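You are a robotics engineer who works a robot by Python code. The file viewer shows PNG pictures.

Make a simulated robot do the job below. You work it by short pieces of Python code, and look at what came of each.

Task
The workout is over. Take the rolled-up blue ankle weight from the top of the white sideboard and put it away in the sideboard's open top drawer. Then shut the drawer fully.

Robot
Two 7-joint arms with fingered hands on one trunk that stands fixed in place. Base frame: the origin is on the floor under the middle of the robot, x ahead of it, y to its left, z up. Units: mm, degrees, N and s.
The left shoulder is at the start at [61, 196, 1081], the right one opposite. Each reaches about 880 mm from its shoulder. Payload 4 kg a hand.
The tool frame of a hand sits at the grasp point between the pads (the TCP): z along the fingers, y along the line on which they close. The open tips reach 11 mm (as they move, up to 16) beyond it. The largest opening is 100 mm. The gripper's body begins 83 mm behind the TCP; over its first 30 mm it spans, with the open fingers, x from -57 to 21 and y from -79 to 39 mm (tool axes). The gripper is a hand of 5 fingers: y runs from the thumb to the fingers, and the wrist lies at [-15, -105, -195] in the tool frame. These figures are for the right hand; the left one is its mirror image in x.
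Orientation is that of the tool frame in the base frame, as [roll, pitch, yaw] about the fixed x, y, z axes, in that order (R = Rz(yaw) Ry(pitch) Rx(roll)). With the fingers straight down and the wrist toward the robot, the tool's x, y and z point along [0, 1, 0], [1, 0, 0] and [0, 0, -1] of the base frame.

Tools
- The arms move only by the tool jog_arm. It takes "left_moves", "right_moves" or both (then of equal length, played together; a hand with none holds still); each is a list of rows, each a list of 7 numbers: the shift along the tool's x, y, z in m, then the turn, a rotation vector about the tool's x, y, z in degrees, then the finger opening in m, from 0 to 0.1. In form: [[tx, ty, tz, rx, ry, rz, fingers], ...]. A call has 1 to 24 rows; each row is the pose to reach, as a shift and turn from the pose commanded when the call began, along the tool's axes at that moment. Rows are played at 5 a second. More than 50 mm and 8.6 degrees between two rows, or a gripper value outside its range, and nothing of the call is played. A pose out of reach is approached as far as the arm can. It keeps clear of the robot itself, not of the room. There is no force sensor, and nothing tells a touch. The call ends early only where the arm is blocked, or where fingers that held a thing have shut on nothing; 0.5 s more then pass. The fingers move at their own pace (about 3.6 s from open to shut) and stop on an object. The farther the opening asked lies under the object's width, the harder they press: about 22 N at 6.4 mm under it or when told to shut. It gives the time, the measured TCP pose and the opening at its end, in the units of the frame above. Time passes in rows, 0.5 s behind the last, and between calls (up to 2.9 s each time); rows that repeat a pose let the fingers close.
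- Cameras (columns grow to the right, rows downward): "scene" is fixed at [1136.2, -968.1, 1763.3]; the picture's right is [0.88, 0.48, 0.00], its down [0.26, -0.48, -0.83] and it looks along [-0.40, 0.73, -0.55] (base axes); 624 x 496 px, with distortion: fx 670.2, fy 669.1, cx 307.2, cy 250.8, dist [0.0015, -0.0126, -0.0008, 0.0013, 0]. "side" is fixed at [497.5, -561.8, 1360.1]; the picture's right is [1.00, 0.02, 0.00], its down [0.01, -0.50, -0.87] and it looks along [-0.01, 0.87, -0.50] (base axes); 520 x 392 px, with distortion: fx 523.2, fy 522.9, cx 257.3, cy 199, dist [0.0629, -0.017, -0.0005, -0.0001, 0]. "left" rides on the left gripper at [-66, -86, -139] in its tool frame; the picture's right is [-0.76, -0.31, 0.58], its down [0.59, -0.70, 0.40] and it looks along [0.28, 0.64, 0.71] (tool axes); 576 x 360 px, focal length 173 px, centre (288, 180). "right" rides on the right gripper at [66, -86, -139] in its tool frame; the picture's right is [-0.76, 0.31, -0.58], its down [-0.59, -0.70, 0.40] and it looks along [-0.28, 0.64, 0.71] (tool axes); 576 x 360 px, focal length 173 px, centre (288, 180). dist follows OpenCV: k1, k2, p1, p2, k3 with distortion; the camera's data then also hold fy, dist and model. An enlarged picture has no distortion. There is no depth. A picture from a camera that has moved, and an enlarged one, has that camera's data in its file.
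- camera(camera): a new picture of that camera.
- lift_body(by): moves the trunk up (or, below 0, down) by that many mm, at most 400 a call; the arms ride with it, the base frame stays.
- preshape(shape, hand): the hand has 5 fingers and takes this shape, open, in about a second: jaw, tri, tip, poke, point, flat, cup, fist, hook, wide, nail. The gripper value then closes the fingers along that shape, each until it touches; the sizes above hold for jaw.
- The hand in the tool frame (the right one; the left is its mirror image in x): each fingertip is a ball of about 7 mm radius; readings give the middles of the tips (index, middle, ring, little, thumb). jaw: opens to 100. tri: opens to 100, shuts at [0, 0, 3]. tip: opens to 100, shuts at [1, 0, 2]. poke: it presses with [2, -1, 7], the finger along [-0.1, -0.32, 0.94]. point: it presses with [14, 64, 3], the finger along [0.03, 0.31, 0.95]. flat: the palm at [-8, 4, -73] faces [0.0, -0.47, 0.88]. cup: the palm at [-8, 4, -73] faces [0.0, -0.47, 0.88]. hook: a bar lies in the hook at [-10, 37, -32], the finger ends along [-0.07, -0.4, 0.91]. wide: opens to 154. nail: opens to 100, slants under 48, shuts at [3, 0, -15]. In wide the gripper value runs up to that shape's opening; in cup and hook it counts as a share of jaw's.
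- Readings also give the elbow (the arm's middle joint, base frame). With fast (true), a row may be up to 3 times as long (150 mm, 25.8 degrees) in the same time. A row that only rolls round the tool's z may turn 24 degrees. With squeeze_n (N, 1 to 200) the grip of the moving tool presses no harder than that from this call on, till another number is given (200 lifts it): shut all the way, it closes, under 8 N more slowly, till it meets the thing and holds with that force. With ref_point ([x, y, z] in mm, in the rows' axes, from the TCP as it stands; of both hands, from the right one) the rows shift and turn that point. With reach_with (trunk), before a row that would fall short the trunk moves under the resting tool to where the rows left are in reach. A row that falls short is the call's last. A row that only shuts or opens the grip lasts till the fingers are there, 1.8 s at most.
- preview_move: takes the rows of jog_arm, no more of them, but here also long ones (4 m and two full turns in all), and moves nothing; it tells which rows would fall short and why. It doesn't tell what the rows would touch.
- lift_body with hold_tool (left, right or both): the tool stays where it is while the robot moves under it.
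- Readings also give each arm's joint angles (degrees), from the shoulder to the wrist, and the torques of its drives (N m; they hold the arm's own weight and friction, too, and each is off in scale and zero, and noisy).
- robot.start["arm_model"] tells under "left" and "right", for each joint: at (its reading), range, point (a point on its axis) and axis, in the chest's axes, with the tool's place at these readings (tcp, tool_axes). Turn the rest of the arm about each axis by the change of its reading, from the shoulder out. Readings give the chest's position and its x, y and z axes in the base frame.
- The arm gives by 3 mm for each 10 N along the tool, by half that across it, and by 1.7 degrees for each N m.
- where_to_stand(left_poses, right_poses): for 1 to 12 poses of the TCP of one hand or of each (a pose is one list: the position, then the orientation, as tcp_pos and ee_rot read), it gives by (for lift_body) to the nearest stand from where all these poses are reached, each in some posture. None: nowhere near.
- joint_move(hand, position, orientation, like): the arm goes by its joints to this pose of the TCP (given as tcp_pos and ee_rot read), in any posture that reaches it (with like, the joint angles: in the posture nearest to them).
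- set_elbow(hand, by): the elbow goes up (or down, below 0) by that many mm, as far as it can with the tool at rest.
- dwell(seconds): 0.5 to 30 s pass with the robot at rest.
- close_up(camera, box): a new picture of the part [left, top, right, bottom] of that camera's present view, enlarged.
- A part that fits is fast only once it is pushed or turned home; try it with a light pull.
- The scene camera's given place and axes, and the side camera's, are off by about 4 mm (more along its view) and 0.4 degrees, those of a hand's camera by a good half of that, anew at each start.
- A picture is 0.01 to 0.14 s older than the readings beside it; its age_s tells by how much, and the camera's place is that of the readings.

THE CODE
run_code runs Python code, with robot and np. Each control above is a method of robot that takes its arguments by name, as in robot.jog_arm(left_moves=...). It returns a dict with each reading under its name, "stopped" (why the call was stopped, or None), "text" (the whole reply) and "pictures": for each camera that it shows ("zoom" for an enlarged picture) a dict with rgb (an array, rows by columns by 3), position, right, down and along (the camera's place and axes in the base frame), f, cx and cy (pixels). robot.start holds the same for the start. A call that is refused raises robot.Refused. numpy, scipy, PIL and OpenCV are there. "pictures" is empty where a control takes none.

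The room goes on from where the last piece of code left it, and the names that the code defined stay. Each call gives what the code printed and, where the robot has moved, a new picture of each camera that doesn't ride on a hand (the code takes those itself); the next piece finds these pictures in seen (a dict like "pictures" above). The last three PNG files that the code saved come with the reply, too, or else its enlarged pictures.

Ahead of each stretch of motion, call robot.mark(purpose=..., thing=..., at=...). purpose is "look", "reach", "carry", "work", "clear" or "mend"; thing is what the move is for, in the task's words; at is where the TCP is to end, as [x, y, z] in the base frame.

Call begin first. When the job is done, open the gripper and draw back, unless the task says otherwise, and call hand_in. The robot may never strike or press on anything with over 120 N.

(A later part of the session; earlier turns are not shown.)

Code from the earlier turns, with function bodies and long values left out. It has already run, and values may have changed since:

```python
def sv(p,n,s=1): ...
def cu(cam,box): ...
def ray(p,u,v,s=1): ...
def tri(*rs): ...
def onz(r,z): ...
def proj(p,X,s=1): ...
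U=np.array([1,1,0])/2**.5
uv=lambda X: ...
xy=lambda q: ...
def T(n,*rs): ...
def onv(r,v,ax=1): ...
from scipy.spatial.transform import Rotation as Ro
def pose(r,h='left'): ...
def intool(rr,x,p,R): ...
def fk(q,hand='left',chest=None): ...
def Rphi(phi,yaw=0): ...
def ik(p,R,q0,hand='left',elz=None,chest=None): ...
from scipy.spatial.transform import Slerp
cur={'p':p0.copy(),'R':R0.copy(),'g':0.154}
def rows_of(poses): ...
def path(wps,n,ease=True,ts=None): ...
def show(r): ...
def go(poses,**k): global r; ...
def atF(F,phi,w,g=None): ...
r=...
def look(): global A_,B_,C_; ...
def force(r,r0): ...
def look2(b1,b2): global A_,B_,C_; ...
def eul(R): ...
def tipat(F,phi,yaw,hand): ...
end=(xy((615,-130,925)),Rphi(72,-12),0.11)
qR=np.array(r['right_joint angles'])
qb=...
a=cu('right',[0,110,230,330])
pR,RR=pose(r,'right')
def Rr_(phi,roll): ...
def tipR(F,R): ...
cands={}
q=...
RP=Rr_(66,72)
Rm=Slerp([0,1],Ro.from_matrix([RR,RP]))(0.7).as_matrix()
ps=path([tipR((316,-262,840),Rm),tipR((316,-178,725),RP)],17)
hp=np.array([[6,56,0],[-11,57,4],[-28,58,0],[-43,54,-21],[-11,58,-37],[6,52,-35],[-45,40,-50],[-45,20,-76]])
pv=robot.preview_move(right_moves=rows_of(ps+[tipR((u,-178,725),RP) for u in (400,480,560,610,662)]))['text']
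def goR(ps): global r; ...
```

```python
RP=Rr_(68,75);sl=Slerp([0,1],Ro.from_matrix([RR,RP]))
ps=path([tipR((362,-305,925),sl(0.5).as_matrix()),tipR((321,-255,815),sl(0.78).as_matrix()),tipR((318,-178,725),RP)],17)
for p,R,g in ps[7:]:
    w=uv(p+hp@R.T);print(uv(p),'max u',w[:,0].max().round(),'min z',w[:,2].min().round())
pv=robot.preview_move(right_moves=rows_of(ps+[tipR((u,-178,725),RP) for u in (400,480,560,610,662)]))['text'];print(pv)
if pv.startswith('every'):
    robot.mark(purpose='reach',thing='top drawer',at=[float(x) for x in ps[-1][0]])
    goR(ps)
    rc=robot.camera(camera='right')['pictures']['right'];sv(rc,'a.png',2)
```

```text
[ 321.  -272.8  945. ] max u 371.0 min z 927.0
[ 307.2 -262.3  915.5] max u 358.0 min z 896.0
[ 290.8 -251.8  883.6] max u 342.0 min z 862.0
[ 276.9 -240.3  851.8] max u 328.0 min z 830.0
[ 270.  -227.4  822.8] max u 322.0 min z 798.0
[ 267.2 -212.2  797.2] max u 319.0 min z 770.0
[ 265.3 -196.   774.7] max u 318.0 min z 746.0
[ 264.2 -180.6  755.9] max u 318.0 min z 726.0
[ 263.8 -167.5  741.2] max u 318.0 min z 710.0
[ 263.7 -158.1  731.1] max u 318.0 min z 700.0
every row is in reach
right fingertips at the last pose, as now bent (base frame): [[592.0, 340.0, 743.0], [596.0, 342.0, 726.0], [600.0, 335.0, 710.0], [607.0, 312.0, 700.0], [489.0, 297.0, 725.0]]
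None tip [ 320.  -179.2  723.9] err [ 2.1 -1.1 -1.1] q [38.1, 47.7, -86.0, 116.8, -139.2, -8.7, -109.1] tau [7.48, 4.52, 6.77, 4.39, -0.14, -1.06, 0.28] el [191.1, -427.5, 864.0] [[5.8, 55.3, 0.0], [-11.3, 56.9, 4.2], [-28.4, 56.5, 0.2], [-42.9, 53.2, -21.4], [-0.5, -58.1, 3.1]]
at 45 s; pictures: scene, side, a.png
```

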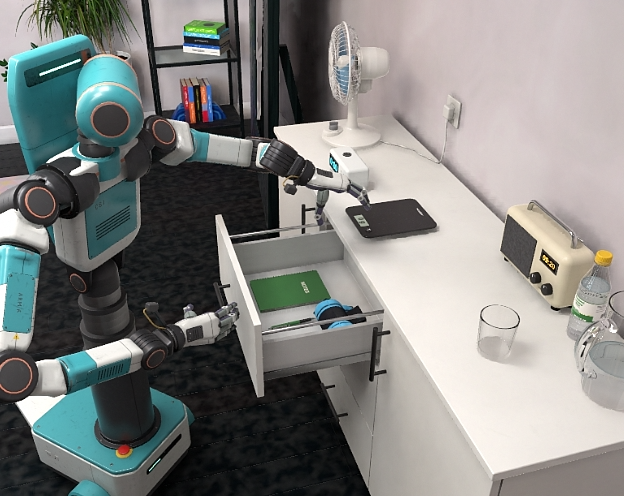

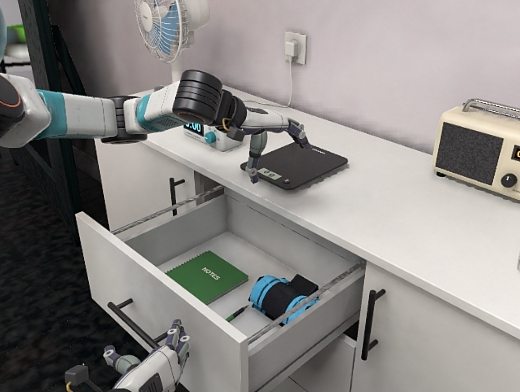

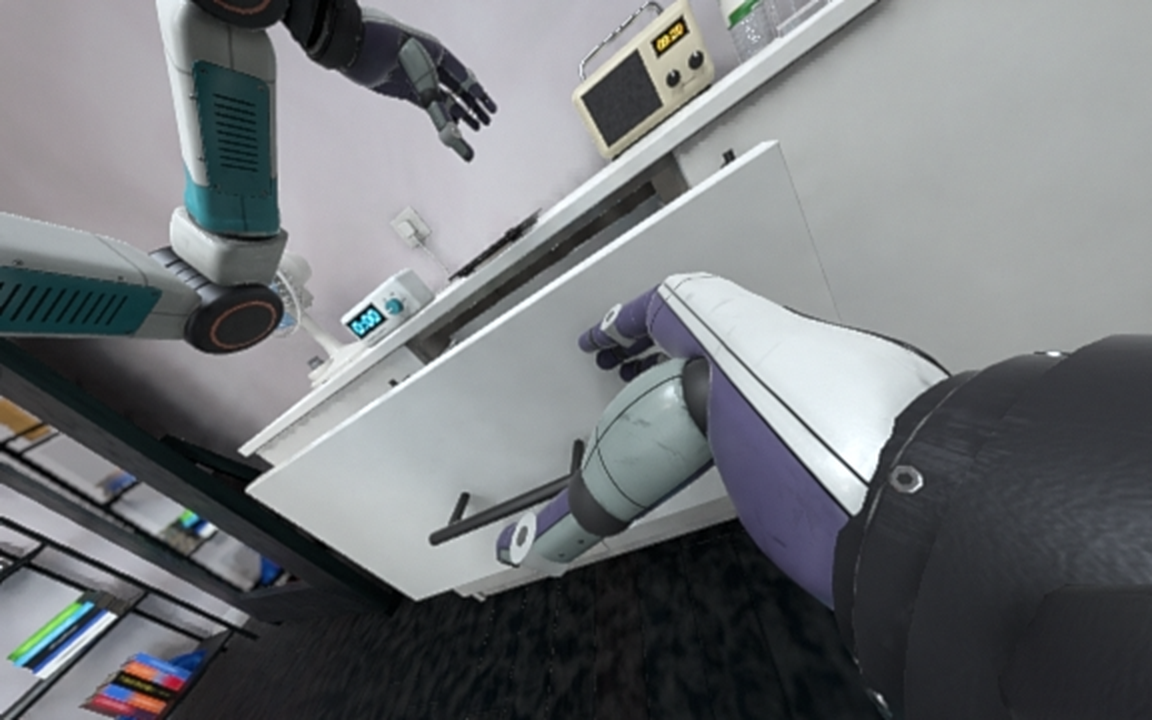

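```python
s=np.arange(1,21)/20;s=0.08*s+0.92*(3*s*s-2*s**3)
ps=[tipR((318+(656-318)*t,-178,725),RP) for t in s]
pv=robot.preview_move(right_moves=rows_of(ps))['text'];print(pv)
if pv.startswith('every'):
    robot.mark(purpose='work',thing='top drawer',at=[float(x) for x in ps[-1][0]])
    goR(ps)
    A_=cu('side',[290,240,420,392]);B_=cu('scene',[330,280,410,400]);C_=cu('right',[260,20,460,200])
    sv(A_,'a.png',2);sv(B_,'b.png',1.6);sv(C_,'c.png',2)
```

```text
every row is in reach
right fingertips at the last pose, as now bent (base frame): [[588.0, 336.0, 743.0], [591.0, 337.0, 725.0], [596.0, 331.0, 710.0], [603.0, 308.0, 700.0], [485.0, 293.0, 725.0]]
None tip [ 652.7 -181.5  725.4] err [-1.1 -4.3 -0.1] q [69.6, -5.7, -107.6, 46.6, -138.1, -25.5, -72.4] tau [17.14, -6.18, 8.06, -0.69, 0.32, -0.62, 0.26] el [358.2, -130.3, 913.4] [[5.8, 55.3, 0.0], [-10.4, 54.7, 4.4], [-27.7, 56.3, 1.2], [-42.9, 53.2, -21.4], [-0.5, -58.1, 3.1]]
at 50 s; pictures: scene, side, a.png, b.png, c.png
```

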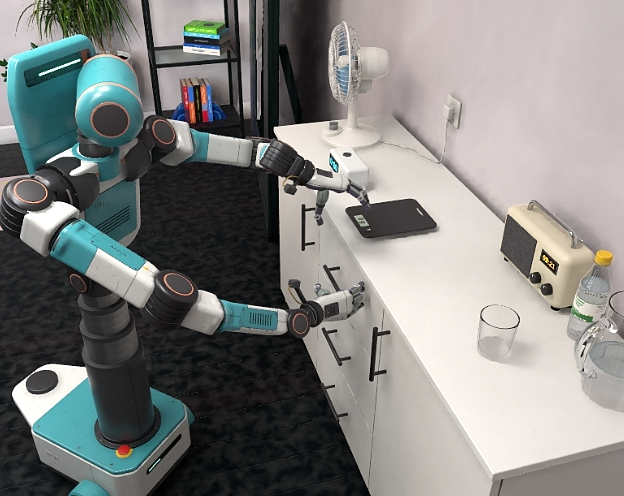

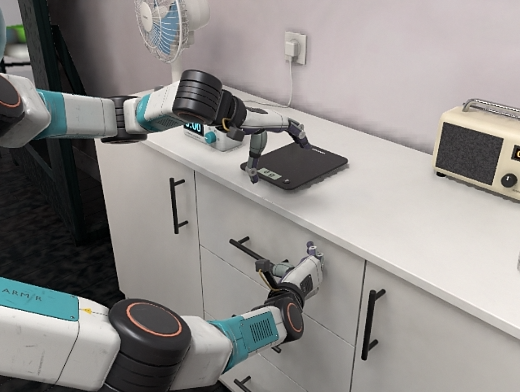

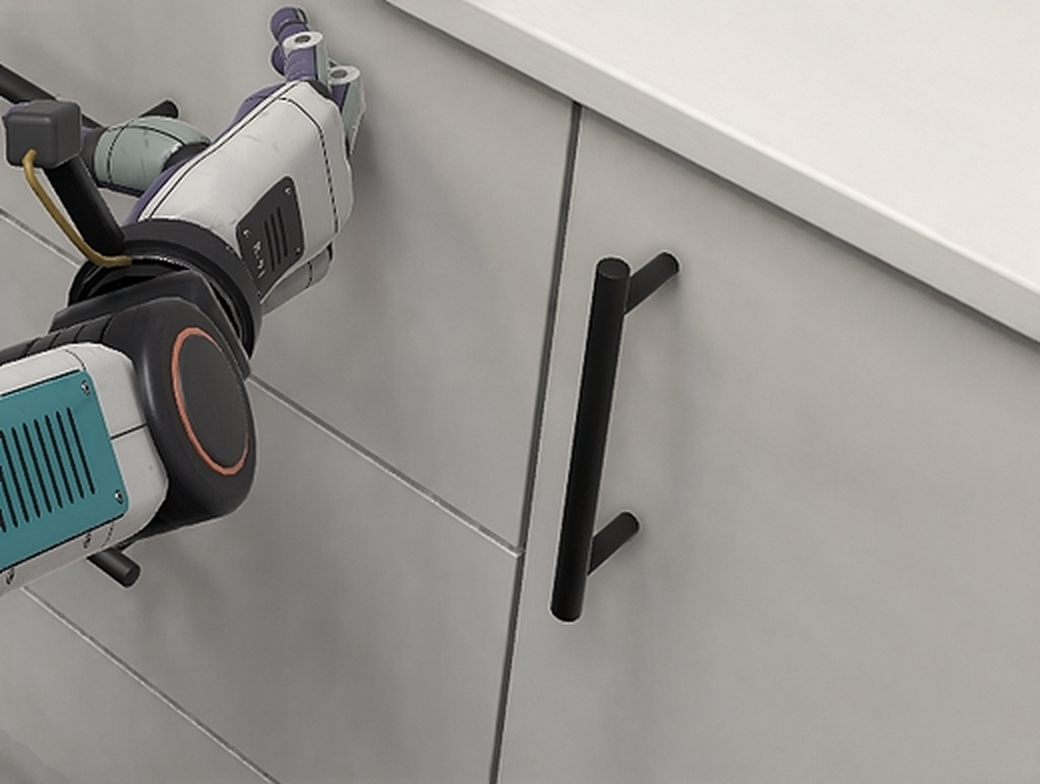

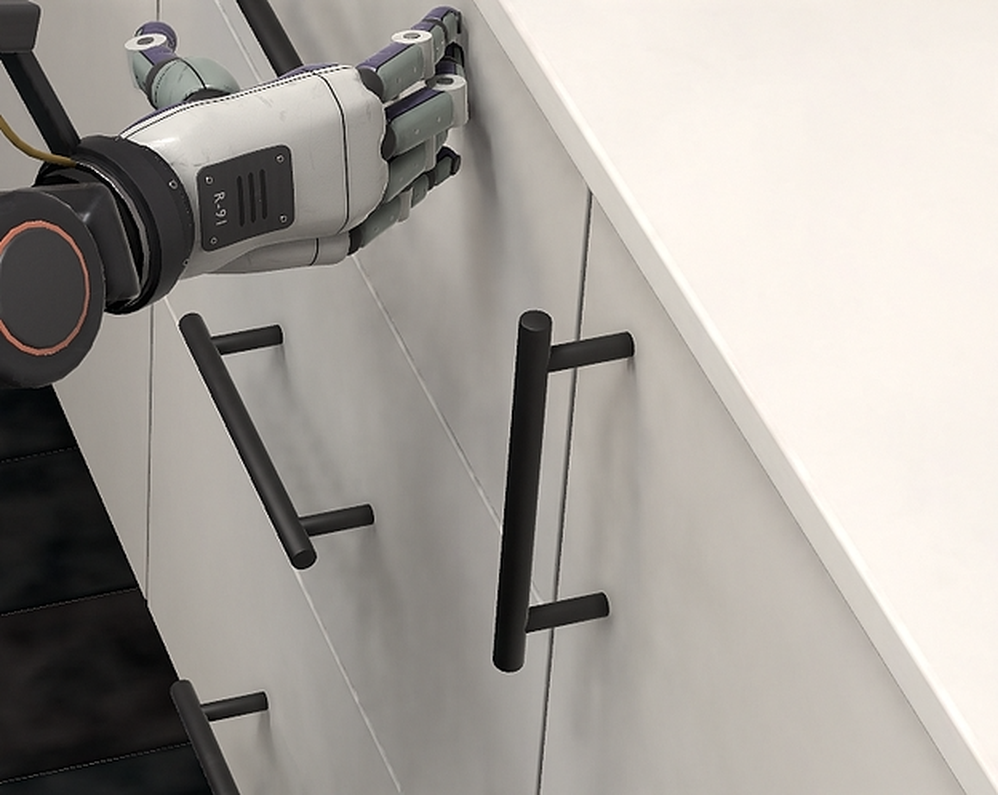

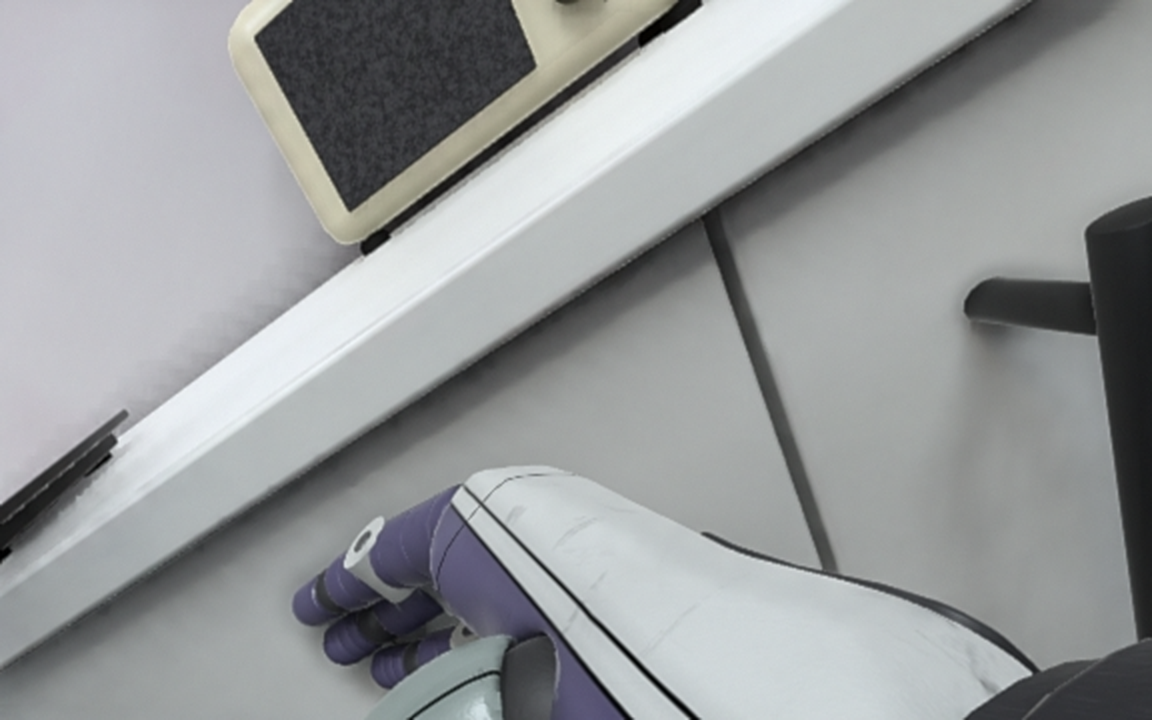

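```python
e_=tipR((500,-235,745),RP)
robot.mark(purpose='clear',thing='top drawer',at=[float(x) for x in e_[0]])
goR(path([e_],6))
A_=cu('side',[160,160,420,392]);B_=cu('scene',[290,240,410,430]);C_=robot.camera(camera='right')['pictures']['right']
sv(A_,'a.png',2);sv(B_,'b.png',2);sv(C_,'c.png',2)
```

```text
None tip [ 500.9 -238.8  744.5] err [ 0.7 -3.5 -0.4] q [65.0, 26.6, -98.2, 89.5, -136.9, -14.3, -88.2] tau [15.44, -0.28, 8.75, 1.54, -0.06, -1.17, 0.3] el [327.2, -322.7, 903.1] [[5.8, 55.3, 0.0], [-11.3, 57.3, 4.1], [-27.8, 57.5, 1.2], [-42.9, 53.2, -21.4], [-0.5, -58.1, 3.1]]
at 51 s; pictures: scene, side, a.png, b.png, c.png
```

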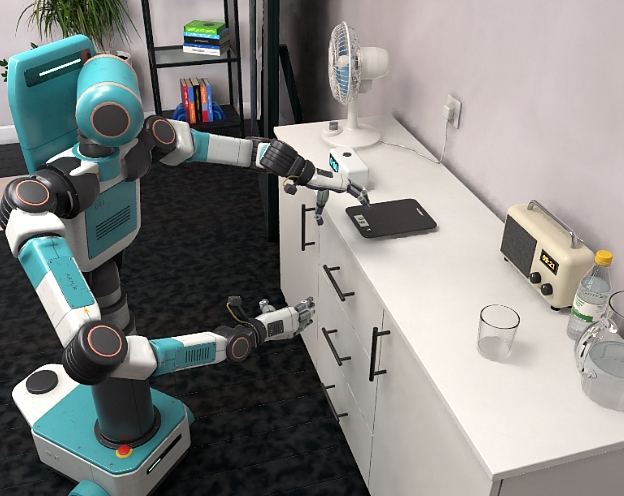

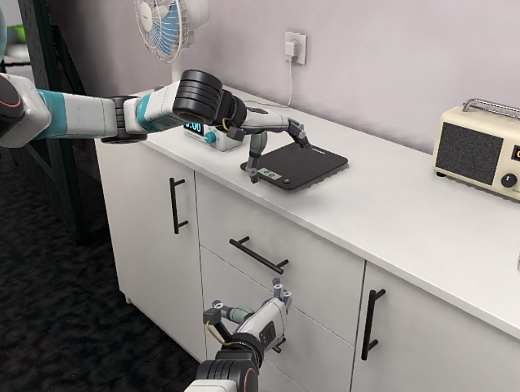

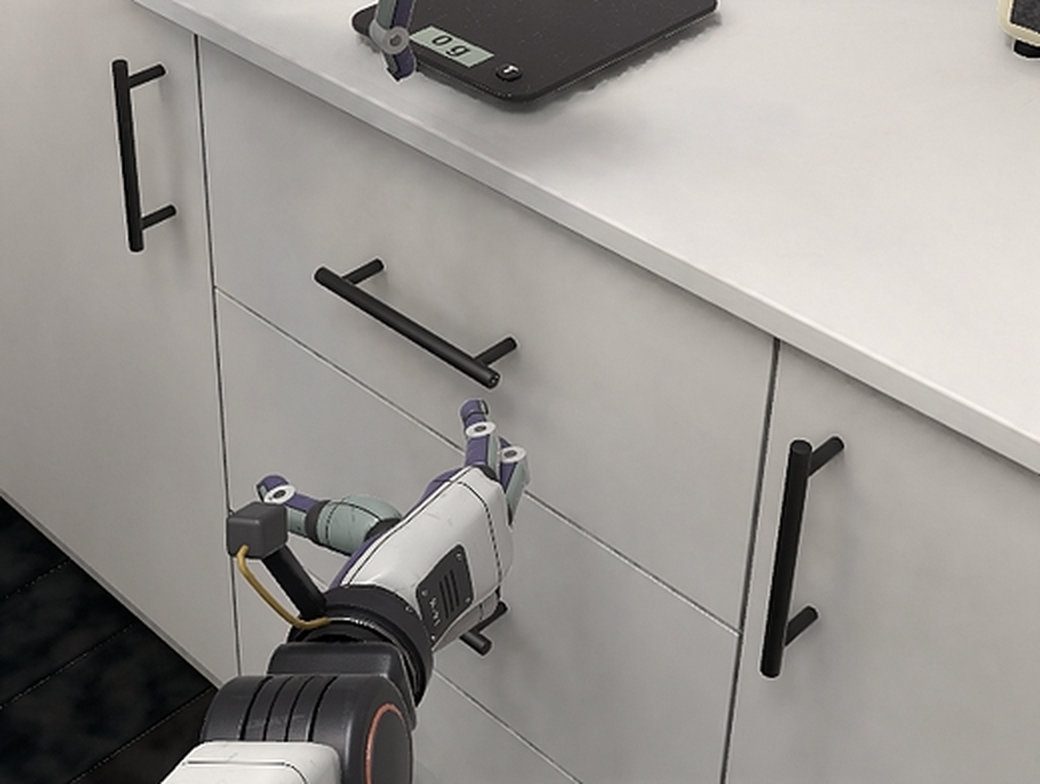

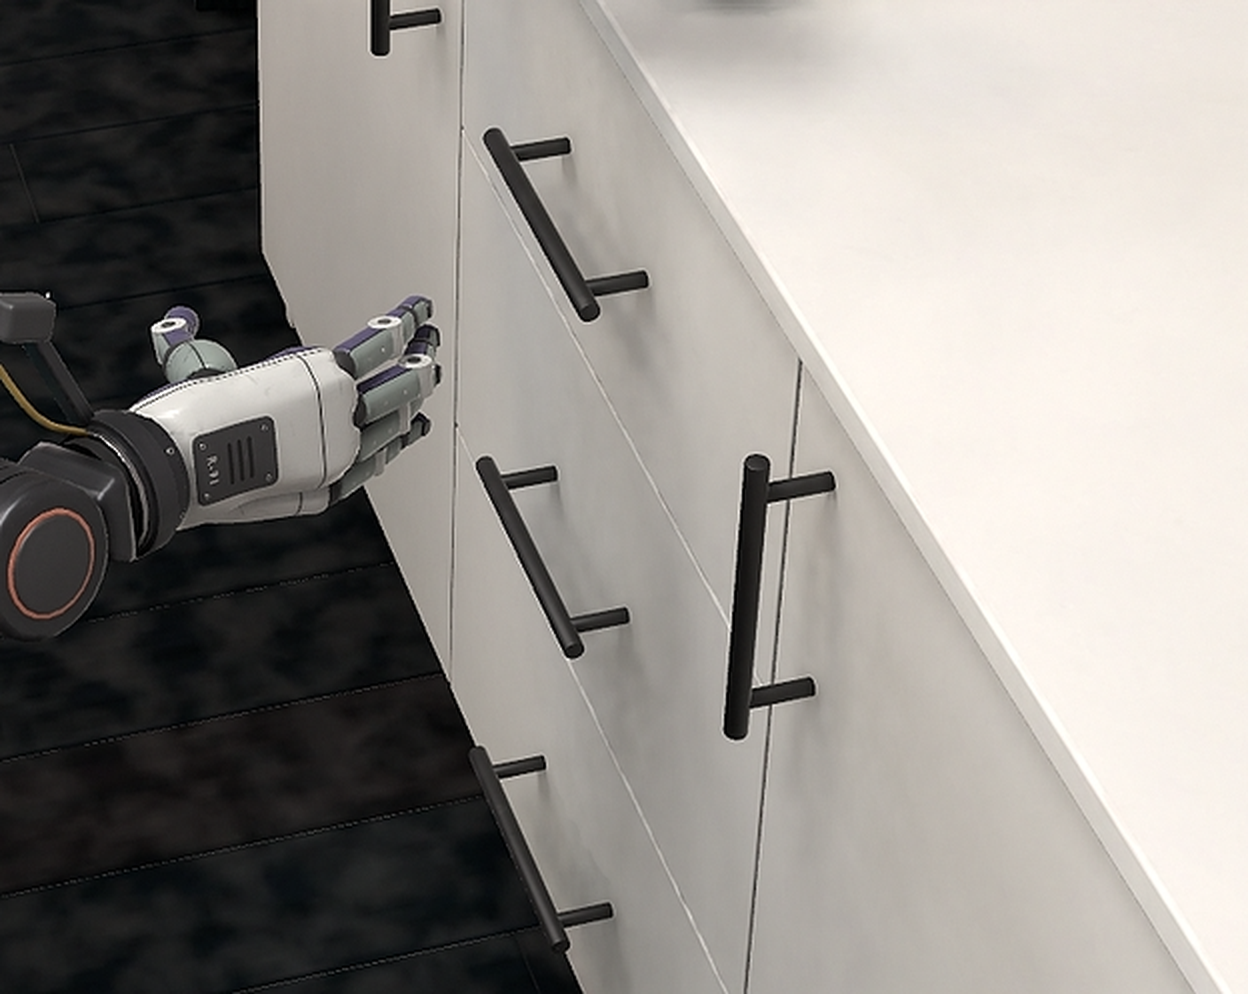

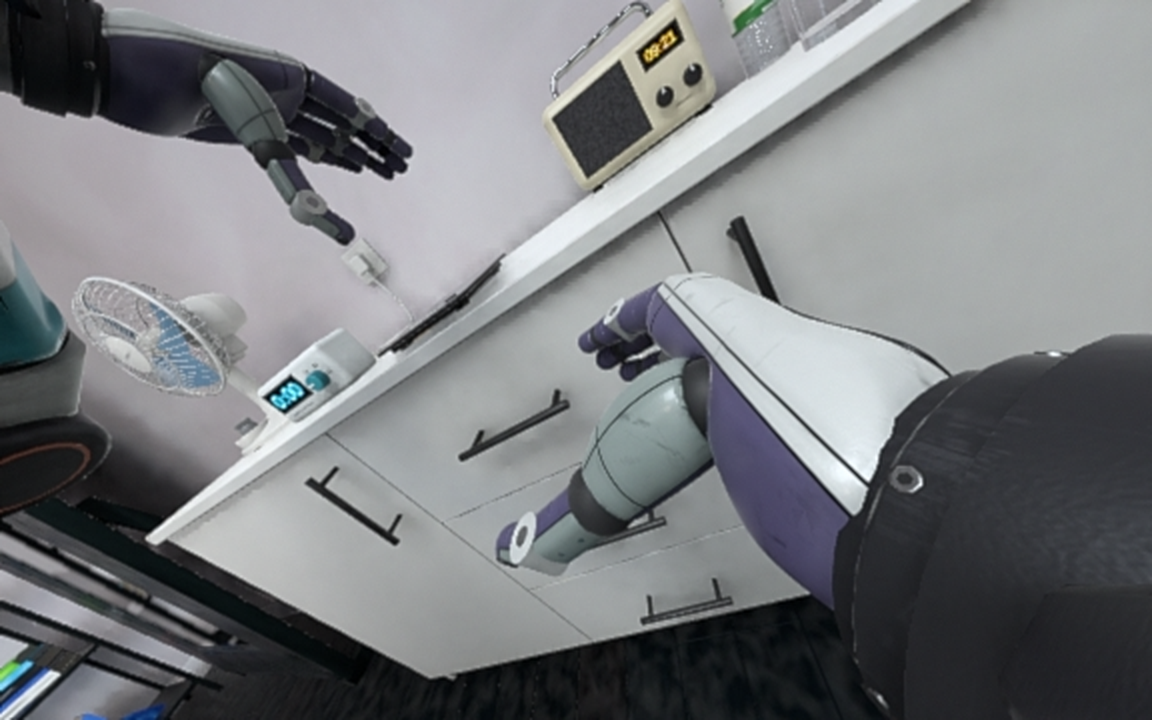

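```python
T('top handle',ray(A_,495,380,2),ray(B_,589,312,2));T('2nd handle',ray(A_,485,649,2),ray(B_,574,650,2));T('door handle',ray(A_,801,447,2),ray(B_,757,463,2))
```

```text
top handle [ 619.2 -139.6  661. ] [1.5, 1.5]
2nd handle [ 618.5 -138.1  424.1] [1.3, 1.3]
door handle [ 620.6 -361.9  738.8] [1.6, 1.6]
at 51 s; pictures: none, as the robot has not moved
```

Request:
hand_in()

```text
Handed in.
```

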